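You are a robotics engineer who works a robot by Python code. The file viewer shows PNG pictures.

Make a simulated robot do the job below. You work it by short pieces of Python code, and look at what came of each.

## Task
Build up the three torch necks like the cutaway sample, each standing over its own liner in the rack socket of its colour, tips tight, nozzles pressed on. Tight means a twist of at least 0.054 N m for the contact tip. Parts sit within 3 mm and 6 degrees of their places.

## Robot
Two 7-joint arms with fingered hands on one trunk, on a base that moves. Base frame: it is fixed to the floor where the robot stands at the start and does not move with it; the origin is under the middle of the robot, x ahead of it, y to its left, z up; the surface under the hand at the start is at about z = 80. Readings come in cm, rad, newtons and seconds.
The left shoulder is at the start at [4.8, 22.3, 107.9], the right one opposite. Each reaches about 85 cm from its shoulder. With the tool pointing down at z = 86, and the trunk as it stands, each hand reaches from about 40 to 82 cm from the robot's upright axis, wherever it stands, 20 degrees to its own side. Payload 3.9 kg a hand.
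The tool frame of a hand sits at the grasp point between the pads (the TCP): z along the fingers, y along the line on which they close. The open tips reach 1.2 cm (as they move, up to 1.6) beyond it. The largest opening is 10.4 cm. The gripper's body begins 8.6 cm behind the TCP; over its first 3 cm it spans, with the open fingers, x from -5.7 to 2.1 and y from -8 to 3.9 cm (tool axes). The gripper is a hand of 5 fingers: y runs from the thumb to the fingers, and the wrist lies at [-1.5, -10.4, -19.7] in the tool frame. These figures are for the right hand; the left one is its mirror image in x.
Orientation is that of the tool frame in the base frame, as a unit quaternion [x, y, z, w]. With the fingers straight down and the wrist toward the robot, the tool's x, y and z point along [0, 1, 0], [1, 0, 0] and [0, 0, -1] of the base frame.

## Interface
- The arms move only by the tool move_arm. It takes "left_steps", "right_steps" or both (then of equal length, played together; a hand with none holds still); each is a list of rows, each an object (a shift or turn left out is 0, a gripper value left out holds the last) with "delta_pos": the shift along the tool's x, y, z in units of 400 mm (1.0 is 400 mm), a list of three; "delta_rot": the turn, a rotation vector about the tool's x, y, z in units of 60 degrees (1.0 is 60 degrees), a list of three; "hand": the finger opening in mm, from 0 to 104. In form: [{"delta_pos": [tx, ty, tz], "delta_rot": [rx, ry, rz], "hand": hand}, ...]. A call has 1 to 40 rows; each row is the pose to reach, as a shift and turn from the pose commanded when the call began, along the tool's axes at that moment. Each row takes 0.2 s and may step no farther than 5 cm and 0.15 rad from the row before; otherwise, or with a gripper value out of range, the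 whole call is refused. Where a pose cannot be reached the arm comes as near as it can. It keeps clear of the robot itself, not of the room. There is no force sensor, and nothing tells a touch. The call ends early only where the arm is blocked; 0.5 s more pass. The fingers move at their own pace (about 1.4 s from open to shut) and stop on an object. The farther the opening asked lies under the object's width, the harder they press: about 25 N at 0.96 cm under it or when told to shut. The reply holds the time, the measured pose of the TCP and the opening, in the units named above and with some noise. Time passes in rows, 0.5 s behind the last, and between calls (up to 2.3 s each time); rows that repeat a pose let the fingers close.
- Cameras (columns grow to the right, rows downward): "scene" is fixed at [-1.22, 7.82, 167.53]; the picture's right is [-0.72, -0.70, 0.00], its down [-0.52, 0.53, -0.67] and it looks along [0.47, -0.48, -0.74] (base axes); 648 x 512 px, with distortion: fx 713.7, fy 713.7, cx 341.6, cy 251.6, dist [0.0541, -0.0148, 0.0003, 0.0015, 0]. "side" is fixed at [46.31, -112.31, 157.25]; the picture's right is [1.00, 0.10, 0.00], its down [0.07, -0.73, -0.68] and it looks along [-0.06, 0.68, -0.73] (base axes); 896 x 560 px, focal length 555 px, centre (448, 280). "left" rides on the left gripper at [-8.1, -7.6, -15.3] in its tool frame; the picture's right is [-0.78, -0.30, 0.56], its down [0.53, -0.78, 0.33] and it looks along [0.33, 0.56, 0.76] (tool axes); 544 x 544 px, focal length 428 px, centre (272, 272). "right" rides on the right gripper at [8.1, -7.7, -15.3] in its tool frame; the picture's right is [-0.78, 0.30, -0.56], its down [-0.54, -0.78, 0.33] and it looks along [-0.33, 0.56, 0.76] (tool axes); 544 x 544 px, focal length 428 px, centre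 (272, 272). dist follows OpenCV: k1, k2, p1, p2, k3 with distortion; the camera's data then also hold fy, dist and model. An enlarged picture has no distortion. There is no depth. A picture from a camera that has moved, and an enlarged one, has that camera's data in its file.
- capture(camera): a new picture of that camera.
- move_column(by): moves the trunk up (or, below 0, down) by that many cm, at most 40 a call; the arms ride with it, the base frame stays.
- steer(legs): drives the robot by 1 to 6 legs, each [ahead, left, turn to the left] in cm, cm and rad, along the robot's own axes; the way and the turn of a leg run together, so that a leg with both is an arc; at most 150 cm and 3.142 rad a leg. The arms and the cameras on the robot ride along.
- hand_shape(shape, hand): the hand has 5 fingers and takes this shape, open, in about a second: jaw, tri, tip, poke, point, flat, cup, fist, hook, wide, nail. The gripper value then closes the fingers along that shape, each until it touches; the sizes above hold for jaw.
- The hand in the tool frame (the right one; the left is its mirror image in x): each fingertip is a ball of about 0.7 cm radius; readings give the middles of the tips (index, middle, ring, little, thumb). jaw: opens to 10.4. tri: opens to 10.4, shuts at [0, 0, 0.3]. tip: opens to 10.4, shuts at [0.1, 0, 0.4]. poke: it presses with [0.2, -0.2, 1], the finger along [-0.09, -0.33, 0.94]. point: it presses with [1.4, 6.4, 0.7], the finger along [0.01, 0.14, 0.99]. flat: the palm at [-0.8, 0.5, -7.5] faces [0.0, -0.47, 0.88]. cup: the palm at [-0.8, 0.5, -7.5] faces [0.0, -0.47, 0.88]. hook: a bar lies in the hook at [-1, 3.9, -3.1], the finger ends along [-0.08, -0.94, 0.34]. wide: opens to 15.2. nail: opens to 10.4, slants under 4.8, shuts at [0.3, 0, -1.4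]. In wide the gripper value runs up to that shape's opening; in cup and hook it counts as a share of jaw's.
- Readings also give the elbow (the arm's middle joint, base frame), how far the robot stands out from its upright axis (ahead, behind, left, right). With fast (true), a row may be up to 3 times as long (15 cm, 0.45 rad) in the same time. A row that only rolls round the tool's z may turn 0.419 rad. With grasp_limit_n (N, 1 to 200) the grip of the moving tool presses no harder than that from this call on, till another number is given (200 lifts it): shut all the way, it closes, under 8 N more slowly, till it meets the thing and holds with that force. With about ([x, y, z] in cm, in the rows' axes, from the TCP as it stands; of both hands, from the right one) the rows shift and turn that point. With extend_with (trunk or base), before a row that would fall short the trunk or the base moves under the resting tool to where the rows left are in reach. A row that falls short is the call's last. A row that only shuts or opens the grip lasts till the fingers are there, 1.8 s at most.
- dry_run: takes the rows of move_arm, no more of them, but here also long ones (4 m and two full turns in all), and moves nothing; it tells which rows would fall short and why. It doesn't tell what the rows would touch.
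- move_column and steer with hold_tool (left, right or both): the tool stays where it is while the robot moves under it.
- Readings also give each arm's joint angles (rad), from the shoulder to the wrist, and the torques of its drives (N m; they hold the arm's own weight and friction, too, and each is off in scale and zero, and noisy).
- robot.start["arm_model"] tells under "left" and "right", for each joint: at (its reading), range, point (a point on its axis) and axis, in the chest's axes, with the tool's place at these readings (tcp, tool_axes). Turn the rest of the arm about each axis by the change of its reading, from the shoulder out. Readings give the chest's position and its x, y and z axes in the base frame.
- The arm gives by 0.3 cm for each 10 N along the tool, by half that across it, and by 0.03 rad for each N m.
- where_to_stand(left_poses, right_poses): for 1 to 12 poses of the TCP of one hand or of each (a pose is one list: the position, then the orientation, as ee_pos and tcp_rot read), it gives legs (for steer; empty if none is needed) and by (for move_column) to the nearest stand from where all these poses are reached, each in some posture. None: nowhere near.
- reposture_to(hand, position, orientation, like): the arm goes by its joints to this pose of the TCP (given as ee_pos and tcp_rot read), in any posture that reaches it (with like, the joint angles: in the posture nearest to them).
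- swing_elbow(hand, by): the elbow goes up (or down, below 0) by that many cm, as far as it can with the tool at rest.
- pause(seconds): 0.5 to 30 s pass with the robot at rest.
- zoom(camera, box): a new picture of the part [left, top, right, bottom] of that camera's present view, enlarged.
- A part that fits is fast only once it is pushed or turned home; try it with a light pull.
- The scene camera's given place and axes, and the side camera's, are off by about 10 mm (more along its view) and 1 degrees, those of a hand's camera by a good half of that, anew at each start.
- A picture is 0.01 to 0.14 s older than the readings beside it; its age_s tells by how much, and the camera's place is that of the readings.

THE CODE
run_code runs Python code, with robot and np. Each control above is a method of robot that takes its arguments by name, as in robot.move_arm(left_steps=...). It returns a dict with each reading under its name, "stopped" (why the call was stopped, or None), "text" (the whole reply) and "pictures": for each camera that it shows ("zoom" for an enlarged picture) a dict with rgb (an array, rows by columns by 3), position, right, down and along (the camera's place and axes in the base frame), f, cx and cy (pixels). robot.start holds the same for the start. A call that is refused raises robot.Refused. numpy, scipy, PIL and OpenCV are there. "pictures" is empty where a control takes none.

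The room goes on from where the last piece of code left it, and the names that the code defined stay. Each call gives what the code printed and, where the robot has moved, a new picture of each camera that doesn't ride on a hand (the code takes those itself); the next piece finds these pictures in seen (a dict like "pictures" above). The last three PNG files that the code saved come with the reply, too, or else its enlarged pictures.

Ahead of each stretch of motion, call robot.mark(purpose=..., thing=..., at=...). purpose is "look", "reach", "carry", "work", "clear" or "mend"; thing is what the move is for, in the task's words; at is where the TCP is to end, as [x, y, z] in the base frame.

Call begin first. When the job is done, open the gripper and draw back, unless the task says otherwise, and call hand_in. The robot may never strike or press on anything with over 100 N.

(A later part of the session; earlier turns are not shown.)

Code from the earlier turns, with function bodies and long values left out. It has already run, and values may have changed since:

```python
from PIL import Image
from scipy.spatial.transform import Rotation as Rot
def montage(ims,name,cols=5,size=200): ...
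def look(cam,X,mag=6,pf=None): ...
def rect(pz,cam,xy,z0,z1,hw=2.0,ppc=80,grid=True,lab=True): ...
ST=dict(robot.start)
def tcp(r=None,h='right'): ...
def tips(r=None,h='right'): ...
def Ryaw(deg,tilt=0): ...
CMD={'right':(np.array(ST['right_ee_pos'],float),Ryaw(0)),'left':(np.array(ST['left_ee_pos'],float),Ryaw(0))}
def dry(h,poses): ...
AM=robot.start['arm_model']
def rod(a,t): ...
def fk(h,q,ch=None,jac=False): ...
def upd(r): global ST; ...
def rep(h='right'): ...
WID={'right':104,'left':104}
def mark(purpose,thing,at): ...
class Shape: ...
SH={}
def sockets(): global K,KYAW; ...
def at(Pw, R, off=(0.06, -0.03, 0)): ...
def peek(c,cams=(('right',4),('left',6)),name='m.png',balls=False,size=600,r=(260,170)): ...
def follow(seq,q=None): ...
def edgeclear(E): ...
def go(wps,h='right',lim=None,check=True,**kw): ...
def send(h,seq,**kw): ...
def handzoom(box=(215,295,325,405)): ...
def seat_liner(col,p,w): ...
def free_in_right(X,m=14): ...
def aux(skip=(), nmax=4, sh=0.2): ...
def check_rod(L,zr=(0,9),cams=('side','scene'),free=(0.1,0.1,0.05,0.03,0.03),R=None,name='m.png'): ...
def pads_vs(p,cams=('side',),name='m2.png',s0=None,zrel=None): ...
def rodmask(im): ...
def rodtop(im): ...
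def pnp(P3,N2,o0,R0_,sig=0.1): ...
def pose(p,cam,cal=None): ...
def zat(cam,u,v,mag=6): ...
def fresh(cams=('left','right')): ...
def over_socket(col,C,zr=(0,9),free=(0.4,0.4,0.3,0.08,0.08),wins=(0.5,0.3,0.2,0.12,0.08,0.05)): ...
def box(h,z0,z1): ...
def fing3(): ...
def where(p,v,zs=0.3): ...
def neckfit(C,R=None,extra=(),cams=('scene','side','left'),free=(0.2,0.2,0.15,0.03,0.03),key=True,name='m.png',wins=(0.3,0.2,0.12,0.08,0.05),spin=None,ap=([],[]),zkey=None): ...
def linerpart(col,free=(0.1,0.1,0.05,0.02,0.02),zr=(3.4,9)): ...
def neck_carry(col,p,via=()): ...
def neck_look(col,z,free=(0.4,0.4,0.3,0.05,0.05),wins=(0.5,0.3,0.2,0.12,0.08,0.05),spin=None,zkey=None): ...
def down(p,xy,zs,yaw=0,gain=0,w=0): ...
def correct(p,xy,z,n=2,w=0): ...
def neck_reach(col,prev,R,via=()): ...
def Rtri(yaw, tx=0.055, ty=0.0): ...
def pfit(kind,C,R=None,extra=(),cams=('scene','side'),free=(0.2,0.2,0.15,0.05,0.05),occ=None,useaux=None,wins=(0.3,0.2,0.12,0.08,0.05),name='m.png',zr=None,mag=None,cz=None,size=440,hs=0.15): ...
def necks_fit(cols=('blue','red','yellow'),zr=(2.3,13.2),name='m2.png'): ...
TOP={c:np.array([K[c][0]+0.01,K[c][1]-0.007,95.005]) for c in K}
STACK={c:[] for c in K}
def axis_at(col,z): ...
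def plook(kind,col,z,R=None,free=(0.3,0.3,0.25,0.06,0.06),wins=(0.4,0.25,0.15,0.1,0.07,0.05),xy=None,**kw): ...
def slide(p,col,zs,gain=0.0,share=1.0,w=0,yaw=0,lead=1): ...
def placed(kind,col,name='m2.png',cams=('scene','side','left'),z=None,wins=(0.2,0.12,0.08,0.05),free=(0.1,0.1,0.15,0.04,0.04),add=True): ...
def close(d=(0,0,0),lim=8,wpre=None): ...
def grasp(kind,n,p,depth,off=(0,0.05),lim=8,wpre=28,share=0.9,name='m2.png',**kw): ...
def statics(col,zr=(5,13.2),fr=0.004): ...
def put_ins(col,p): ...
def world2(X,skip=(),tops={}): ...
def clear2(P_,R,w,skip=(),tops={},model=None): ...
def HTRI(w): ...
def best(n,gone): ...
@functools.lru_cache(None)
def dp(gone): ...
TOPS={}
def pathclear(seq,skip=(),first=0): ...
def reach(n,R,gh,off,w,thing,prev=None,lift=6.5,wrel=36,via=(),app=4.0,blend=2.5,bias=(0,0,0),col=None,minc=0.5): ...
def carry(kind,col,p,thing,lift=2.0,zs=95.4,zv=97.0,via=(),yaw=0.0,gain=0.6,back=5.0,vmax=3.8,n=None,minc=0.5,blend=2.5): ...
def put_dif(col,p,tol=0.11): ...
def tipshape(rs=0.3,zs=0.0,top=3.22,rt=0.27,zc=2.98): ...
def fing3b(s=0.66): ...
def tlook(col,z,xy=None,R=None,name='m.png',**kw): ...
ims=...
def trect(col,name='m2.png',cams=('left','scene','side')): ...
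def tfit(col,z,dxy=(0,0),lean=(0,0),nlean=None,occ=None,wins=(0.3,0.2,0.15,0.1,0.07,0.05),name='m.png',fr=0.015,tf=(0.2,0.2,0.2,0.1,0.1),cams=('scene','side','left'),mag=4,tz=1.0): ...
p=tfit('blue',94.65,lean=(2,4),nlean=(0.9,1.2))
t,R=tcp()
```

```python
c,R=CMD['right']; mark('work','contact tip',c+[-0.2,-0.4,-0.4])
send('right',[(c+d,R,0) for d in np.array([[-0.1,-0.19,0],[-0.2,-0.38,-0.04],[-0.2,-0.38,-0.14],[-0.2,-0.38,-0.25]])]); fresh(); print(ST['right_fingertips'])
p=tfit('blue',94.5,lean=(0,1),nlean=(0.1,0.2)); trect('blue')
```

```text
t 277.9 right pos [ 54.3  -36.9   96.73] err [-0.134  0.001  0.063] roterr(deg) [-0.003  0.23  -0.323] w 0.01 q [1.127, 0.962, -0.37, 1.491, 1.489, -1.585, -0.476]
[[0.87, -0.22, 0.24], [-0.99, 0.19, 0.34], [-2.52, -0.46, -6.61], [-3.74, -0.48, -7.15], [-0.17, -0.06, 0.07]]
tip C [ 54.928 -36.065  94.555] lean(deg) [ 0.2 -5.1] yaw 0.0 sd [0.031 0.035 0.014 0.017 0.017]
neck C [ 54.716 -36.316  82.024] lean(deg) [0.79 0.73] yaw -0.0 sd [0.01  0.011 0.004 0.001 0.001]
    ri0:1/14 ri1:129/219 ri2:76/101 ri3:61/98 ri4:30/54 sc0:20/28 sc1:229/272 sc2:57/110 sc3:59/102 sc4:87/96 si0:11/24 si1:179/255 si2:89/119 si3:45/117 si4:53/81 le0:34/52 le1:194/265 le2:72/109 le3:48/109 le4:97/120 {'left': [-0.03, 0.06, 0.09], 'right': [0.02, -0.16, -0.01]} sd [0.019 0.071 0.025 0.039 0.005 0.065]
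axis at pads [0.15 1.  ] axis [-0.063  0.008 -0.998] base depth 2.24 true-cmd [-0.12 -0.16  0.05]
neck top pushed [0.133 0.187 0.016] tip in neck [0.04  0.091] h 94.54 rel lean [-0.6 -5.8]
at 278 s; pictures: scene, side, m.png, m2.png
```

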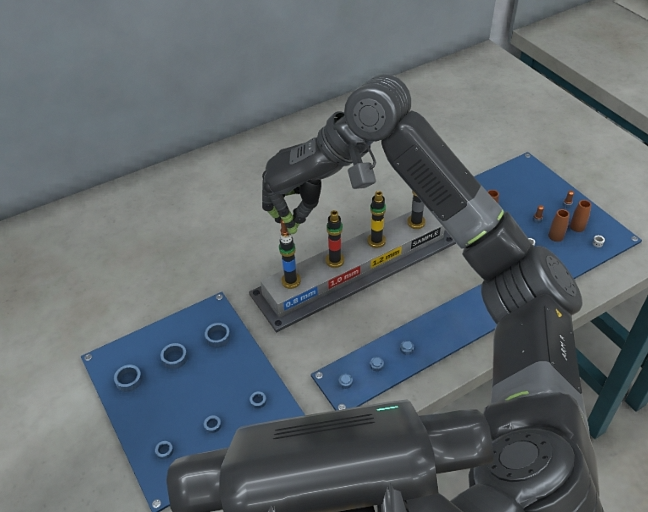

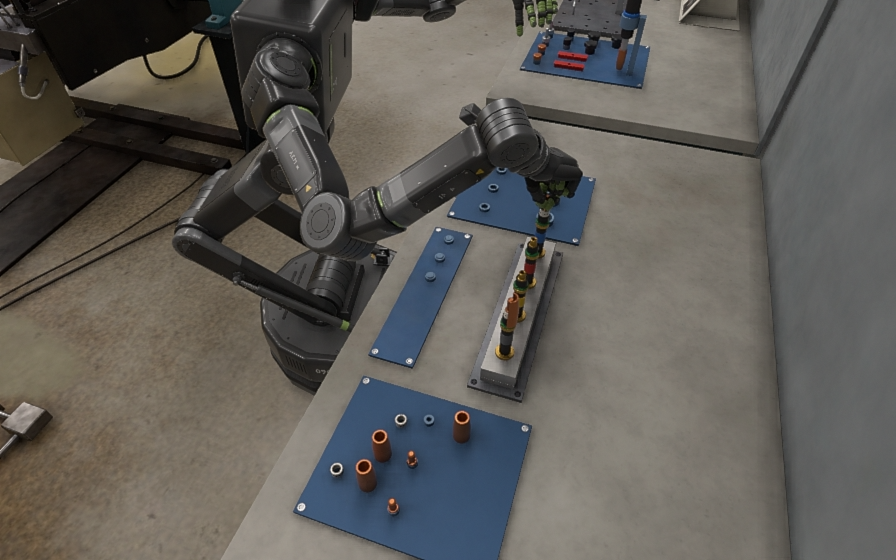

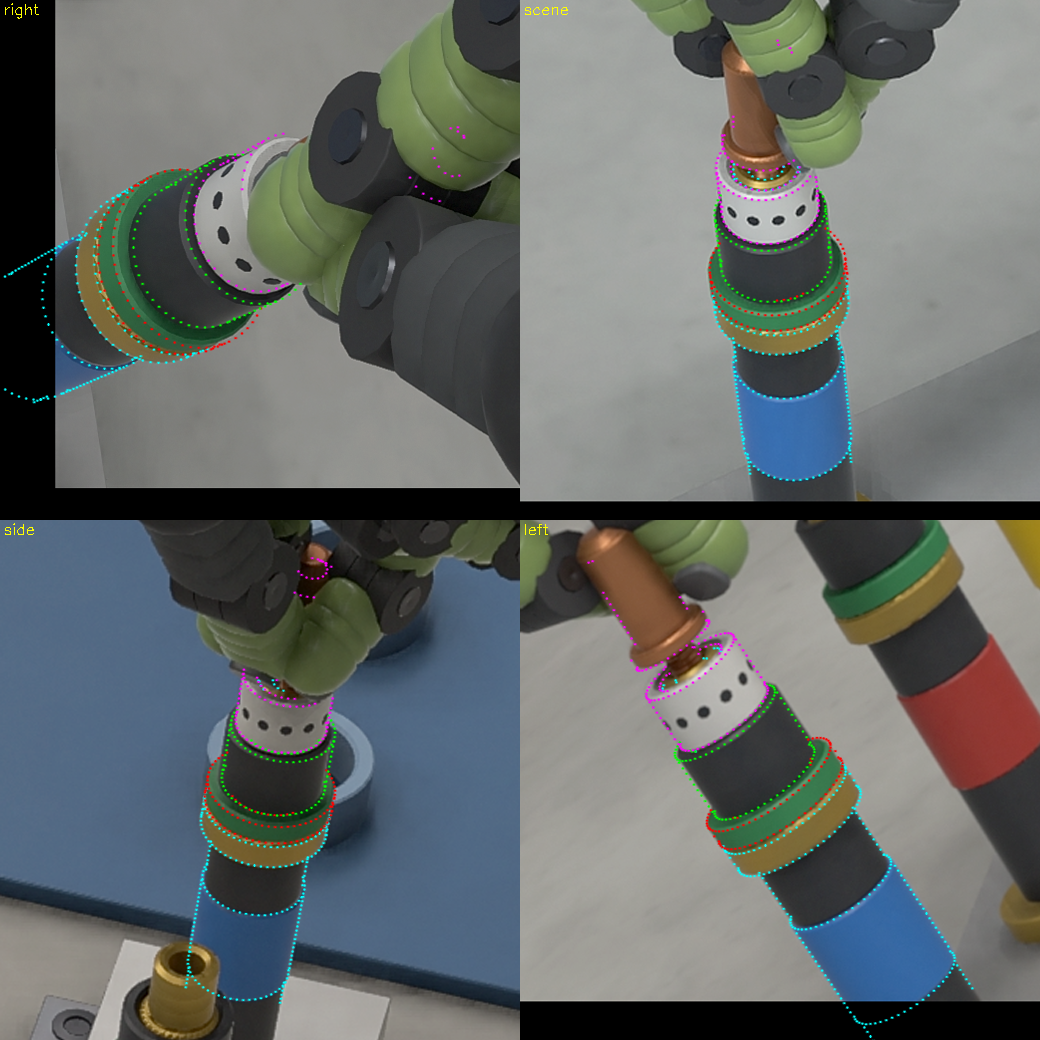

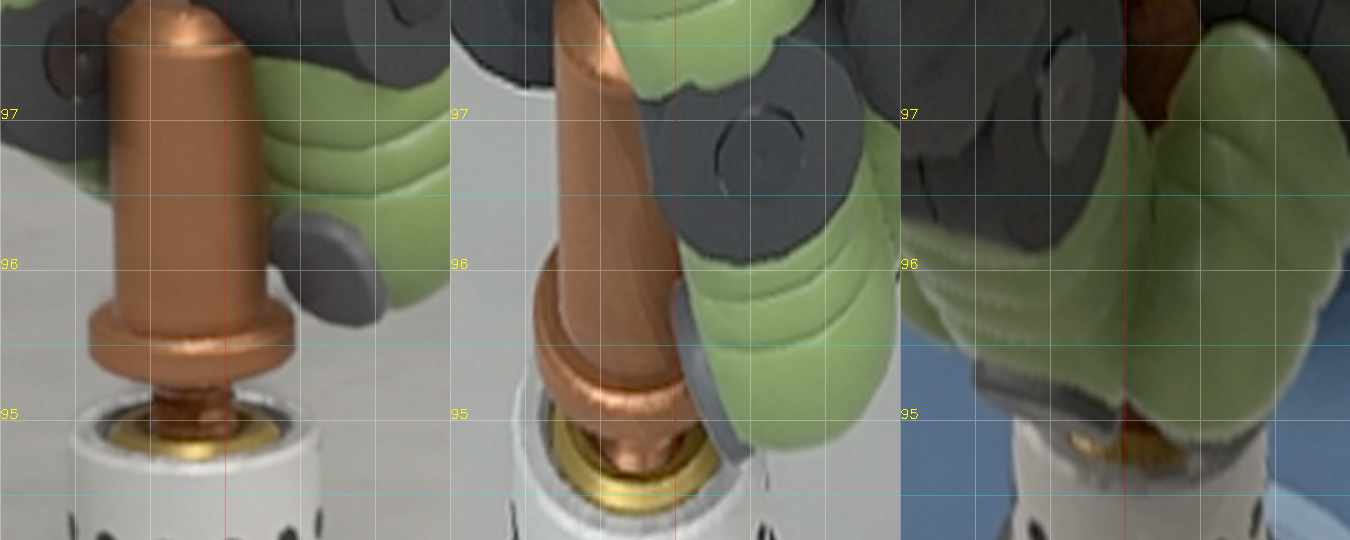

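```python
c,R=CMD['right']; yb=R[:,1].copy(); yb[2]=0; yb/=np.linalg.norm(yb); mark('mend','contact tip',c-yb*1.0+[0,0,2.8])
send('right',[(c-yb*a_+[0,0,b_],R,0) for a_,b_ in [(0.3,0.03),(0.6,0.12),(0.85,0.4),(1.0,0.9),(1.0,1.7),(1.0,2.4),(1.0,2.8)]]); fresh(); print(ST['right_fingertips'])
p=tfit('blue',94.6,occ=[]); trect('blue')
```

```text
t 279.7 right pos [ 53.63 -37.55  99.45] err [-0.096  0.058 -0.017] roterr(deg) [ 0.059  0.08  -0.325] w 0.01 q [1.194, 0.97, -0.365, 1.48, 1.506, -1.646, -0.459]
[[0.86, 0.01, 0.3], [-0.95, 0.3, 0.31], [-2.5, -0.42, -6.5], [-3.54, -0.47, -7.07], [-0.15, 0.07, 0.15]]
tip C [ 54.744 -36.311  94.624] lean(deg) [0.43 0.04] yaw -0.0 sd [0.013 0.015 0.009 0.006 0.007]
neck C [ 54.747 -36.295  82.011] lean(deg) [ 0.04 -0.05] yaw 0.0 sd [0.009 0.01  0.004 0.001 0.001]
    ri0:64/111 ri1:184/246 ri2:75/101 ri3:52/101 ri4:75/108 sc0:79/115 sc1:235/276 sc2:65/109 sc3:53/102 sc4:99/113 si0:66/110 si1:204/277 si2:89/113 si3:33/115 si4:74/114 le0:76/111 le1:191/266 le2:82/107 le3:49/109 le4:101/121 {'left': [-0.05, 0.03, 0.11], 'right': [0.0, 0.14, -0.01]} sd [0.018 0.069 0.024 0.031 0.005 0.053]
axis at pads [-0.02  1.57] axis [-0.003  0.077 -0.997] base depth 4.92 true-cmd [-0.1   0.2  -0.03]
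neck top pushed [-0.004  0.031  0.006] tip in neck [-0.013 -0.005] h 94.618 rel lean [0.4 0.1]
at 280 s; pictures: scene, side, m.png, m2.png
```

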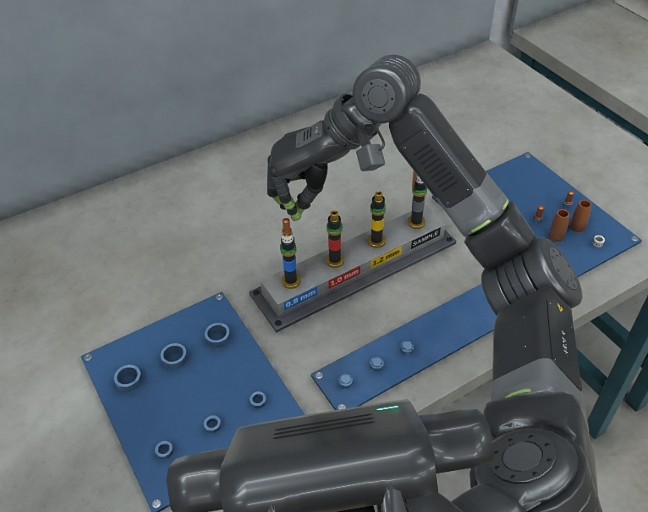

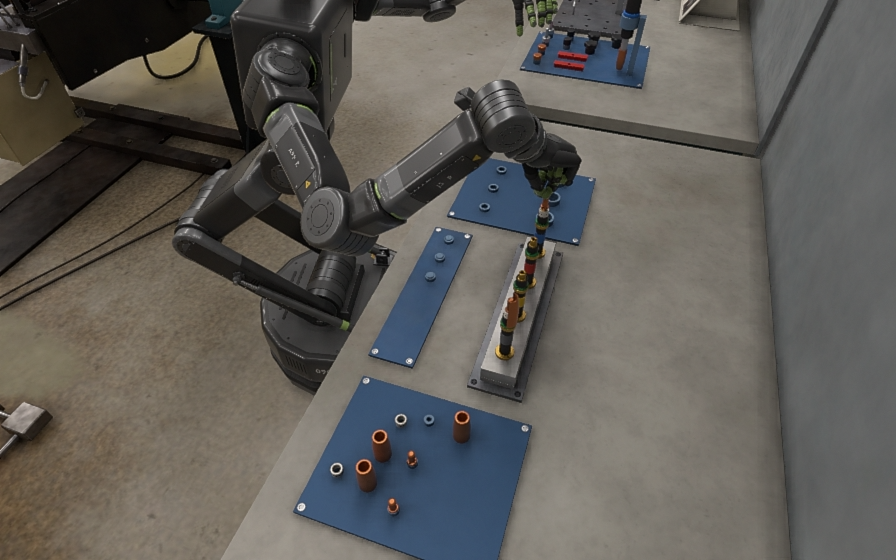

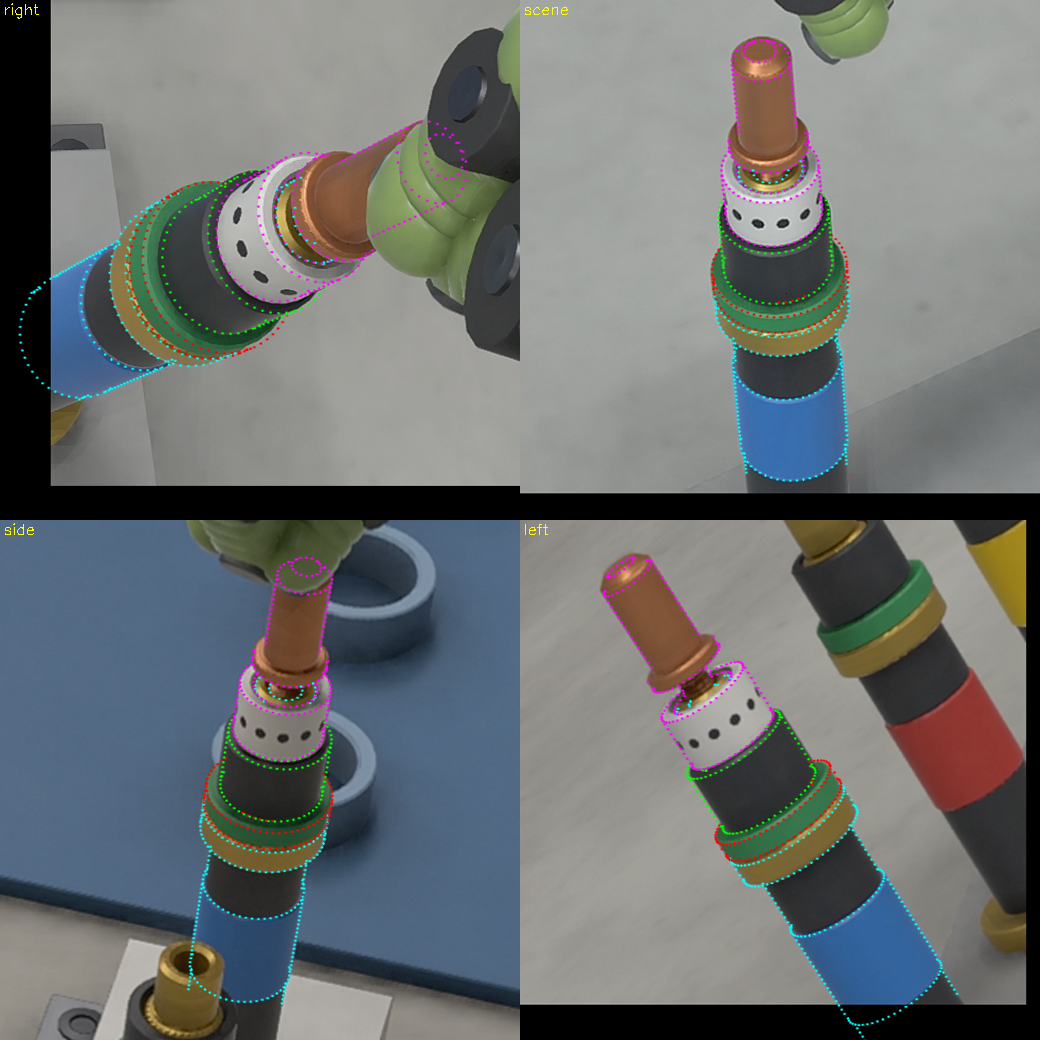

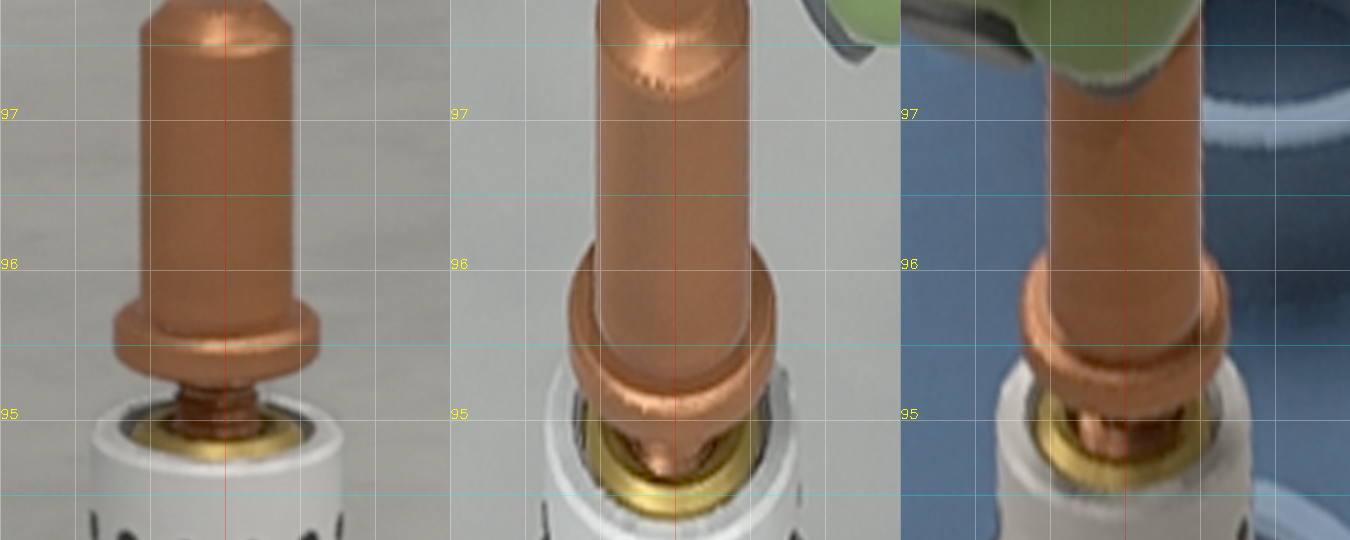

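```python
def armclear(q):
    P_,Rt_,J,pt=fk('right',q,None,True); E=pt[3]; Wr=P_+Rt_@[-1.5,-10.4,-19.7]
    X=np.array([E+(Wr-E)*u for u in np.linspace(0,1,10)]); W=world2(X,(),TOPS)
    return round(min(float(d.min()) for d in W.values())-5.5,1),round(edgeclear(E),1),E.round(0)
a=axis_at('blue',97.0)
for ys in (np.arange(45,126,10),np.arange(45,-166,-15)):
    seq=[(at(a,Ryaw(y),(0.08,0,0)),Ryaw(y)) for y in ys]
    fine=[(at(a,Ryaw(y),(0.08,0,0)),Ryaw(y)) for y in np.linspace(ys[0],ys[-1],(len(ys)-1)*3+1)]
    for y,(q_,E),(P_,R_) in zip(ys,follow(fine)[::3],seq):
        print(y,q_.round(2),armclear(q_),'miss',round(float(np.linalg.norm(fk('right',q_)[0]-P_)),2),clear2(P_,R_,1.0,('blue',),TOPS)[0])
    print(dry('right',seq).split('\n')[0])
```

```text
45 [ 1.2   0.93 -0.43  1.45  1.45 -1.65 -0.47] (14.0, np.float64(14.2), array([ 24., -48.,  99.])) miss 0.0 (4.9, 'red', 11)
55 [ 1.24  0.89 -0.44  1.35  1.51 -1.71 -0.66] (13.2, np.float64(14.6), array([ 25., -47., 100.])) miss 0.0 (4.73, 'red', 11)
65 [ 1.3   0.85 -0.46  1.25  1.55 -1.79 -0.84] (12.6, np.float64(15.2), array([ 26., -46., 100.])) miss 0.0 (4.62, 'red', 11)
75 [ 1.35  0.81 -0.49  1.14  1.57 -1.88 -1.02] (12.1, np.float64(16.0), array([ 28., -45., 101.])) miss 0.0 (4.58, 'red', 11)
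85 [ 1.41  0.76 -0.53  1.03  1.58 -1.97 -1.2 ] (11.8, np.float64(17.0), array([ 29., -44., 102.])) miss 0.0 (4.62, 'red', 11)
95 [ 1.5   0.74 -0.65  0.91  1.64 -2.01 -1.38] (11.8, np.float64(18.8), array([ 30., -43., 104.])) miss 0.52 (4.72, 'red', 11)
105 [ 1.62  0.73 -0.91  0.79  1.78 -2.01 -1.59] (12.5, np.float64(21.5), array([ 31., -43., 107.])) miss 0.94 (4.89, 'red', 11)
115 [ 1.75  0.7  -1.22  0.67  1.94 -2.01 -1.81] (13.4, np.float64(24.2), array([ 31., -42., 110.])) miss 1.43 (5.11, 'red', 11)
125 [ 1.86  0.63 -1.56  0.55  2.12 -2.01 -2.06] (14.3, np.float64(26.7), array([ 32., -40., 112.])) miss 2.11 (5.37, 'red', 11)
every row is in reach
45 [ 1.2   0.93 -0.43  1.45  1.45 -1.65 -0.47] (14.0, np.float64(14.2), array([ 24., -48.,  99.])) miss 0.0 (4.9, 'red', 11)
30 [ 1.15  0.97 -0.42  1.58  1.33 -1.58 -0.17] (15.1, np.float64(14.0), array([ 22., -49.,  99.])) miss 0.0 (5.25, 'red', 11)
15 [ 1.14  0.99 -0.44  1.68  1.19 -1.57  0.13] (15.8, np.float64(14.0), array([ 22., -49.,  99.])) miss 0.0 (5.55, 'red', 10)
0 [ 1.15  0.98 -0.48  1.76  1.03 -1.63  0.42] (16.2, np.float64(14.0), array([ 22., -49.,  99.])) miss 0.0 (5.61, 'red', 3)
-15 [ 1.18  0.95 -0.53  1.8   0.87 -1.74  0.69] (16.3, np.float64(13.9), array([ 23., -48.,  99.])) miss 0.0 (5.25, 'red', 3)
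-30 [ 1.22  0.89 -0.58  1.81  0.74 -1.88  0.92] (16.0, np.float64(13.8), array([ 25., -47.,  99.])) miss 0.0 (4.95, 'red', 3)
-45 [ 1.28  0.84 -0.66  1.78  0.64 -2.01  1.14] (15.5, np.float64(14.3), array([ 27., -46., 100.])) miss 0.44 (4.65, 'red', 4)
-60 [ 1.48  0.86 -0.96  1.71  0.75 -2.01  1.48] (15.8, np.float64(18.5), array([ 27., -46., 104.])) miss 1.56 (4.21, 'red', 4)
-75 [ 1.76  0.86 -1.36  1.61  0.97 -2.01  1.83] (16.5, np.float64(24.0), array([ 28., -45., 109.])) miss 1.37 (3.98, 'red', 4)
-90 [ 1.97  0.79 -1.69  1.49  1.21 -2.01  2.12] (17.0, np.float64(28.5), array([ 29., -44., 114.])) miss 0.79 (3.98, 'red', 4)
-105 [ 2.08  0.69 -1.91  1.35  1.42 -2.01  2.34] (17.2, np.float64(31.5), array([ 30., -41., 117.])) miss 0.46 (4.22, 'red', 4)
-120 [ 2.14  0.6  -2.07  1.19  1.63 -2.01  2.51] (17.3, np.float64(33.3), array([ 31., -39., 119.])) miss 0.38 (4.21, 'red', 1)
-135 [ 2.16  0.51 -2.23  1.02  1.84 -2.01  2.65] (17.3, np.float64(34.2), array([ 32., -36., 119.])) miss 0.45 (4.29, 'red', 1)
-150 [ 2.16  0.42 -2.4   0.85  2.08 -2.01  2.78] (17.2, np.float64(34.4), array([ 33., -34., 120.])) miss 0.72 (4.57, 'red', 1)
-165 [ 2.13  0.35 -2.57  0.66  2.34 -2.01  2.89] (17.1, np.float64(33.7), array([ 34., -32., 119.])) miss 1.68 (4.94, 'red', 0)
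right hand would fall short: row 13, 14, 15 (row 13: joint 3, 5, 6 at its end (1 is at the shoulder); short by 0.3 cm and 1.623 rad; another posture of the arm reaches the last pose; with extend_with the robot looks for a place from which the rows are in reach)
at 280 s; pictures: scene, side
```

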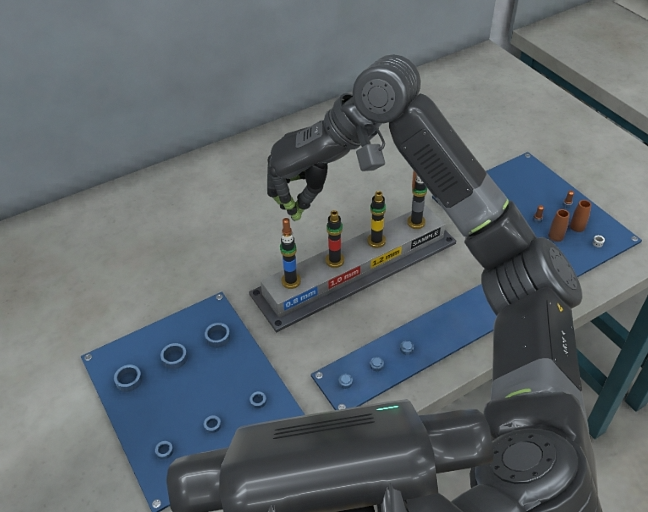

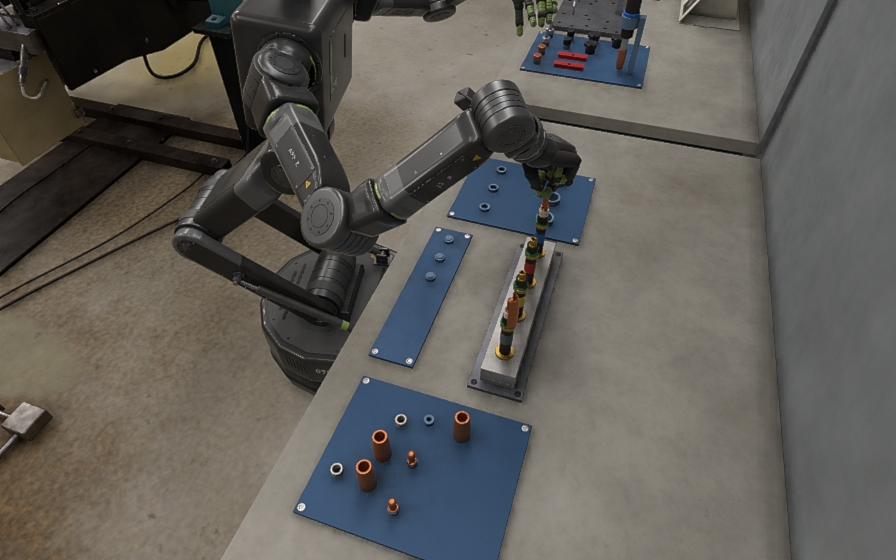

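```python
rg=np.array(AM['right']['range'])
def selfmotion(q,P_,R_,sign,n=60,step=0.05):
    out=[]; prev=None
    for i in range(n):
        _,_,J,pt=fk('right',q,None,True); nv=np.linalg.svd(J)[2][-1]
        if prev is None:
            dz=fk('right',q+1e-3*nv,None,True)[3][3][2]-pt[3][2]; nv=nv*np.sign(dz)*sign
        elif nv@prev<0: nv=-nv
        prev=nv; q=follow([(P_,R_)],q+step*nv)[0][0]; out.append(q)
    return out
def srange(q,col,y0,z=97.0,m=0.08):
    a=axis_at(col,z); res=[]
    for sg in (1,-1):
        qq=q.copy(); y=y0; vm=0
        while abs(y-y0)<220:
            y2=y+5*sg; P_,R_=at(a,Ryaw(y2),(0.08,0,0)),Ryaw(y2); q2=follow([(P_,R_)],qq)[0][0]
            if np.minimum(q2-rg[:,0],rg[:,1]-q2).min()<m or np.abs(q2-qq).max()>0.2 or np.linalg.norm(fk('right',q2)[0]-P_)>0.05: break
            vm=max(vm,np.abs(q2-qq).max()); qq=q2; y=y2
        res.append((y,int(np.minimum(q2-rg[:,0],rg[:,1]-q2).argmin())+1,round(vm/np.radians(5),1)))
    return res
q0=np.array(ST['right_joint angles']); P0,R0=at(a,Ryaw(45),(0.08,0,0)),Ryaw(45); q0=follow([(P0,R0)],q0)[0][0]
for q_ in [q0]+selfmotion(q0,P0,R0,1,70)[4::5]:
    print(q_.round(2),fk('right',q_,None,True)[3][3].round(0),srange(q_,'blue',45))
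```

```text
[ 1.2   0.93 -0.43  1.45  1.45 -1.65 -0.47] [ 24. -48.  99.] [(75, 6, np.float64(1.1)), (-30, 6, np.float64(1.2))]
[ 1.28  1.01 -0.6   1.45  1.55 -1.55 -0.46] [ 23. -49. 102.] [(85, 6, np.float64(1.1)), (-40, 6, np.float64(1.2))]
[ 1.38  1.07 -0.78  1.45  1.64 -1.46 -0.46] [ 22. -50. 104.] [(90, 6, np.float64(1.2)), (-45, 6, np.float64(1.3))]
[ 1.49  1.11 -0.97  1.45  1.72 -1.39 -0.47] [ 21. -51. 105.] [(95, 6, np.float64(1.2)), (-50, 6, np.float64(1.3))]
[ 1.62  1.14 -1.16  1.45  1.79 -1.32 -0.48] [ 20. -51. 107.] [(100, 6, np.float64(1.2)), (-55, 6, np.float64(1.4))]
[ 1.75  1.16 -1.35  1.45  1.86 -1.26 -0.5 ] [ 20. -51. 109.] [(105, 6, np.float64(1.3)), (-65, 6, np.float64(1.4))]
[ 1.89  1.17 -1.54  1.45  1.93 -1.21 -0.52] [ 20. -51. 110.] [(105, 6, np.float64(1.3)), (-75, 6, np.float64(1.5))]
[ 2.02  1.16 -1.73  1.45  2.   -1.16 -0.54] [ 19. -51. 112.] [(110, 6, np.float64(1.3)), (-85, 6, np.float64(1.5))]
[ 2.16  1.15 -1.91  1.45  2.08 -1.1  -0.57] [ 19. -51. 114.] [(110, 6, np.float64(1.3)), (-105, 6, np.float64(1.6))]
[ 2.28  1.13 -2.1   1.45  2.16 -1.05 -0.61] [ 19. -51. 115.] [(115, 6, np.float64(1.4)), (-130, 6, np.float64(1.7))]
[ 2.4   1.09 -2.28  1.45  2.26 -0.99 -0.66] [ 19. -50. 117.] [(115, 6, np.float64(1.3)), (25, 3, np.float64(1.6))]
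[ 2.5   1.04 -2.45  1.45  2.37 -0.94 -0.72] [ 19. -50. 119.] [(115, 6, np.float64(1.3)), (45, 3, np.float64(0.0))]
[ 2.56  1.   -2.57  1.45  2.46 -0.9  -0.78] [ 19. -49. 121.] [(45, 3, np.float64(0.0)), (45, 3, np.float64(0.0))]
[ 2.56  1.   -2.57  1.45  2.46 -0.9  -0.78] [ 19. -49. 121.] [(45, 3, np.float64(0.0)), (45, 3, np.float64(0.0))]
[ 2.56  1.   -2.57  1.45  2.46 -0.9  -0.78] [ 19. -49. 121.] [(45, 3, np.float64(0.0)), (45, 3, np.float64(0.0))]
at 280 s; pictures: none, as the robot has not moved
```

```python
a=axis_at('blue',96.7); RS=Ryaw(100); tg=at(a,RS,(0.08,0,0.3)); mark('reach','contact tip',tg)
r=upd(robot.swing_elbow(hand='right',by=12)); rep('right'); print(ST['right_elbow'],r['text'][-200:])
c,R=CMD['right']
go([(c+[0,0,0.9],R,0),(tg+[0,0,3.5],RS,45)],blend=0.8,v0=1.5,vend=1.5,acc=1.2)
upd(robot.hand_shape(shape='tip',hand='right')); WID['right']=104
send('right',[(tg+[0,0,z],RS,w) for z,w in [(3.2,85),(2.8,68),(2.2,52),(1.5,38),(0.9,28),(0.4,23),(0.1,22),(0,22)]]); fresh(); print(ST['right_fingertips'],ST['right_elbow'])
def fing2(s=0.66):
    T=tips(); t,R=tcp()
    return [(T[0],T[0]+R@np.array([0,2.0,-2.3]),s),(T[4],T[4]+R@np.array([0,-1.8,-3]),s+0.08)]
p=tfit('blue',94.62,occ=fing2(),fr=0.003,wins=(0.2,0.15,0.1,0.07,0.05))
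```

```text
t 281.8 right pos [ 53.66 -37.55  99.46] err [-0.066  0.058 -0.007] roterr(deg) [ 0.089 -0.437 -0.081] w 0.01 q [1.977, 1.229, -1.607, 1.484, 2.005, -1.171, -0.553]
[16.92, -52.56, 111.42] obot x, y, heading: [0.21, 0.32, 0.003]
stands out: [59.2, 41.4, 54.3, 58.5]
chest position: [0.86, 0.01, 108.43]
chest axes: [[0.9914, 0.0001, -0.1307], [0.0, 1.0, 0.0006], [0.1307, -0.0006, 0.9914]]
t 284.2 right pos [ 54.76 -36.28 100.56] err [-0.075  0.047  0.06 ] roterr(deg) [ 0.248 -0.208 -0.016] w 4.23 q [1.93, 0.803, -1.545, 0.812, 2.227, -1.862, -1.555]
t 287.3 right pos [ 54.94 -36.31  96.89] err [ 0.105  0.017 -0.11 ] roterr(deg) [ 0.248 -0.208 -0.13 ] w 2.41 q [1.885, 0.831, -1.614, 0.857, 2.262, -1.777, -1.599]
[[-0.02, 1.59, 0.4], [-0.97, -0.34, -4.69], [-2.45, -0.7, -5.47], [-3.59, -0.78, -6.22], [0.0, -1.94, 0.23]] [27.75, -44.79, 112.01]
tip C [ 54.738 -36.317  94.738] lean(deg) [0.26 0.07] yaw -0.0 sd [0.014 0.02  0.01  0.007 0.008]
neck C [ 54.717 -36.283  82.006] lean(deg) [ 0.21 -0.11] yaw 0.0 sd [0. 0.]
    ri0:89/112 ri1:167/246 ri2:71/100 ri3:44/100 ri4:88/108 sc0:76/106 sc1:229/280 sc2:65/110 sc3:54/101 sc4:83/100 si0:34/85 si1:190/264 si2:83/114 si3:37/112 si4:64/80 le0:36/50 le1:182/266 le2:87/107 le3:41/109 le4:94/121 {'left': [-0.05, 0.08, 0.12], 'right': [-0.01, -0.21, 0.08]} sd [0.018 0.071 0.025 0.016 0.02  0.045]
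axis at pads [0.14 0.24] axis [-0.009  0.004 -1.   ] base depth 2.23 true-cmd [ 0.09 -0.2  -0.03]
neck top pushed [0.004 0.029 0.001] tip in neck [-0.025 -0.01 ] h 94.737 rel lean [0.1 0.2]
at 287 s; pictures: scene, side, m.png
```

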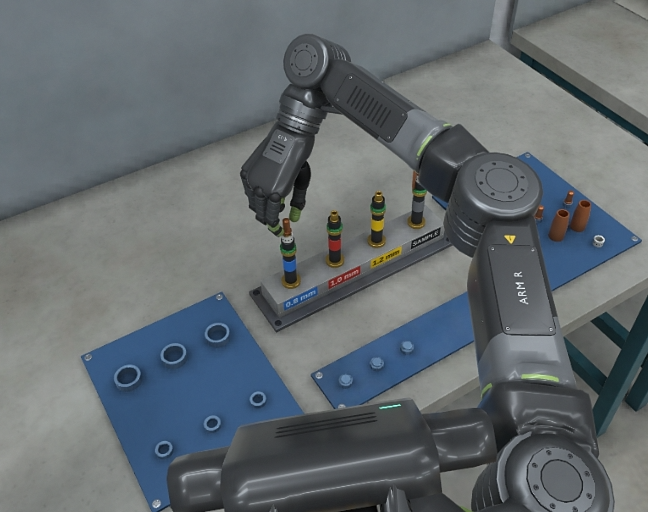

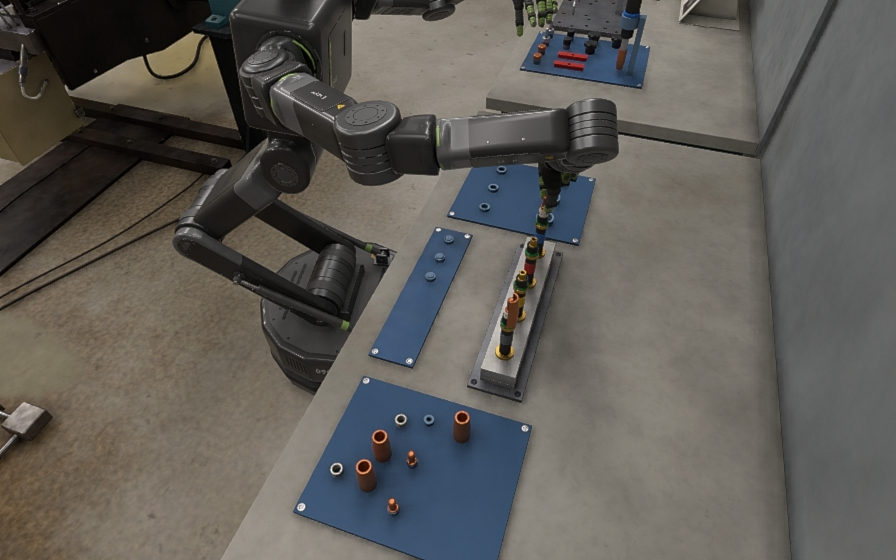

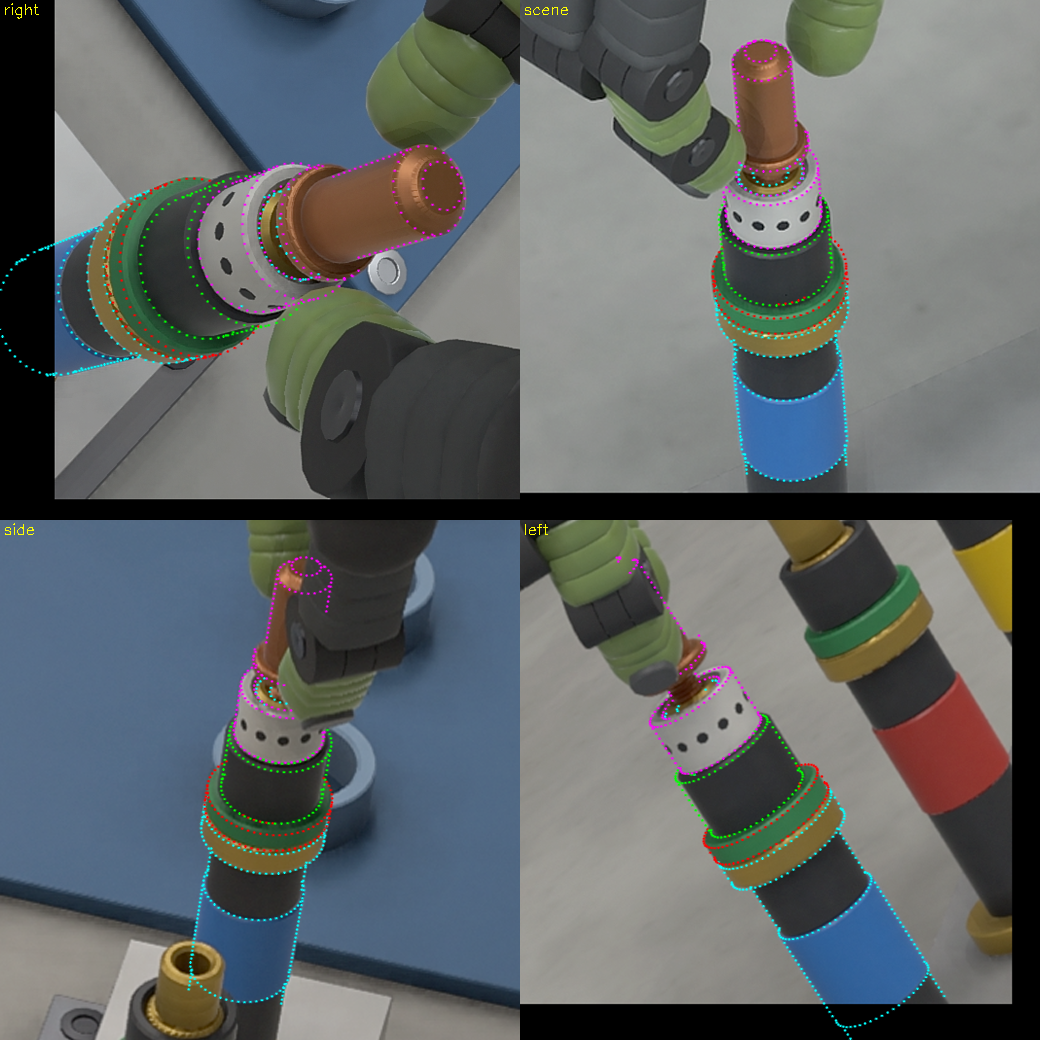

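```python
ims=[rect(look(cm,axis_at('blue',95),6),cm,axis_at('blue',95)[:2],91.0,98.2,hw=1.6,ppc=120) for cm in ('left','scene','side','right')]; Image.fromarray(np.hstack(ims)).save('m.png')
d=pads_vs(p,cams=('scene','side','left'))
```

```text
part minus pad middle (tool) [ 0.13   0.156 -0.001] pads [0.17 1.73 0.18] [ 0.18 -1.88  0.05] [{'right': 0.82, 'scene': 0.34, 'side': 0.8, 'left': 0.51}, {'right': 0.37, 'scene': 0.79, 'side': 0.4, 'left': 0.62}]
at 287 s; pictures: m.png, m2.png
```

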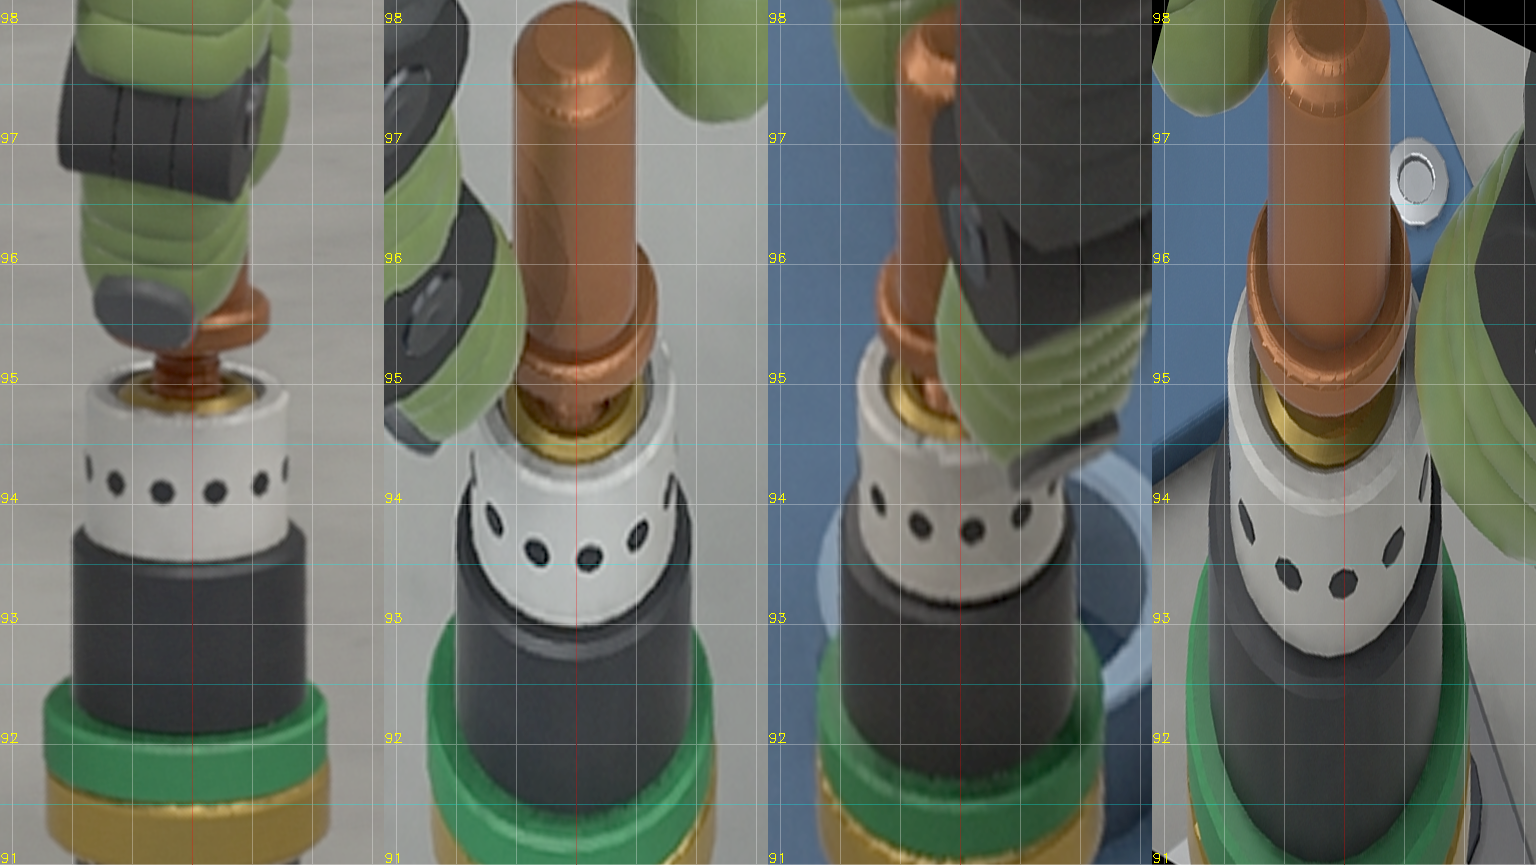

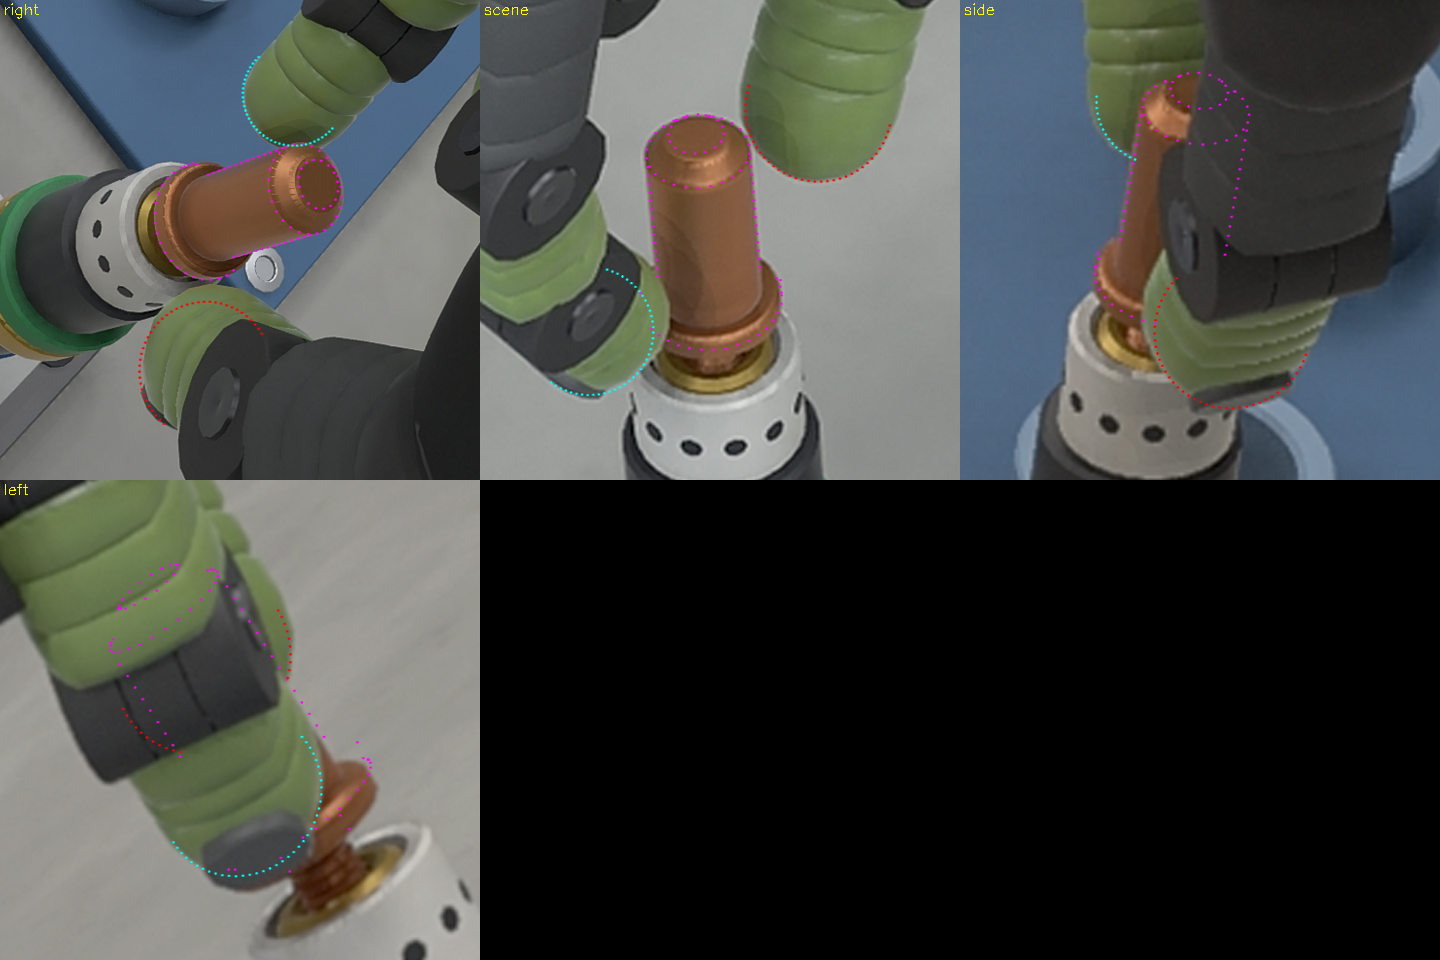

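```python
for c_ in K: STACK[c_]=[(k_,axis_at(c_,z_[2])) for k_,z_ in STACK[c_]]
c,R=CMD['right']; c=c+R@[0.07,0.15,0]
send('right',[(c,R,17),(c,R,0)],grasp_limit_n=10); fresh(); print(ST['right_fingertips'])
H0=handzoom((215,295,325,405)).copy()
PC=np.array([0.1,-0.05,0])
def yaw_now(): R=CMD['right'][1]; return np.degrees(np.arctan2(R[1,1],R[0,1]))
def turn(y1,shift=(0,0,0),dz=0.0,step=8.0,w=0,ramp=True,**kw):
    c,R=CMD['right']; y0=yaw_now(); A=c+R@PC; D=y1-y0
    n=int(np.ceil(abs(D)/step))+(1 if ramp else 0); st=np.ones(n)
    if ramp: st[0]=st[-1]=0.5
    g=np.cumsum(st)/st.sum(); seq=[]
    for u in g:
        R_=rod([0,0,1],np.radians(D*u))@R; seq.append((A+np.array(shift)*u+[0,0,dz*u]-R_@PC,R_,w))
    t=dry('right',[(a_,b_) for a_,b_,w_ in seq])
    if 'fall short' in t: print(t); raise RuntimeError('reach')
    send('right',seq,**kw); fresh(); print(ST['right_fingertips'][0],ST['right_fingertips'][4],ST['right_elbow'],ST['right_joint torques'])
mark('work','contact tip',c)
A=c+R@PC; print('cmd axis offset',(A-axis_at('blue',96.7))[:2])
sh=np.append(axis_at('blue',96.7)[:2]+[0.08,0.0]-A[:2],0)
turn(10,shift=sh,dz=-0.1)
H1=handzoom((215,295,325,405)).copy(); montage([H0,H1],'m2.png',2,544)
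p=tfit('blue',94.62,occ=fing2(),wins=(0.3,0.2,0.15,0.1,0.07,0.05)); trect('blue','m3.png')
```

```text
t 288.9 right pos [ 54.7  -36.    96.89] err [-0.04   0.192 -0.11 ] roterr(deg) [ 0.248 -0.208 -0.13 ] w 0.68 q [1.887, 0.834, -1.613, 0.869, 2.262, -1.773, -1.59]
[[0.15, 0.99, 0.43], [-0.82, -0.35, -4.89], [-2.46, -0.71, -5.86], [-3.61, -0.76, -6.38], [-0.01, -1.14, 0.28]]
cmd axis offset [-0.106  0.083]
t 292.1 right pos [ 54.8  -36.36  96.92] err [-0.102  0.071  0.02 ] roterr(deg) [ 0.116 -0.397 -0.183] w 0.69 q [1.998, 1.213, -1.695, 1.716, 1.473, -1.096, 0.372]
[0.15, 0.99, 0.43] [-0.01, -1.14, 0.28] [17.66, -52.55, 112.24] [11.29, -3.35, 6.13, -0.3, -0.36, 0.58, -0.12]
tip C [ 54.776 -36.318  94.69 ] lean(deg) [ 0.43 -0.33] yaw 0.0 sd [0.018 0.025 0.009 0.007 0.009]
neck C [ 54.739 -36.336  82.013] lean(deg) [0.21 0.02] yaw 0.0 sd [0.009 0.012 0.004 0.001 0.001]
    ri0:58/83 ri1:147/234 ri2:83/101 ri3:60/97 ri4:74/83 sc0:49/84 sc1:227/278 sc2:77/104 sc3:65/109 sc4:72/102 si0:46/83 si1:191/286 si2:90/106 si3:57/111 si4:96/116 le0:51/94 le1:187/265 le2:83/107 le3:91/110 le4:102/121 {'left': [-0.07, 0.07, 0.13], 'right': [-0.05, -0.12, -0.06]} sd [0.017 0.066 0.023 0.02  0.016 0.044]
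axis at pads [0.14 0.07] axis [-0.006  0.014 -1.   ] base depth 2.17 true-cmd [-0.16 -0.05 -0.04]
neck top pushed [0.025 0.007 0.008] tip in neck [-0.009  0.013] h 94.682 rel lean [ 0.2 -0.4]
at 292 s; pictures: scene, side, m2.png, m.png, m3.png
```

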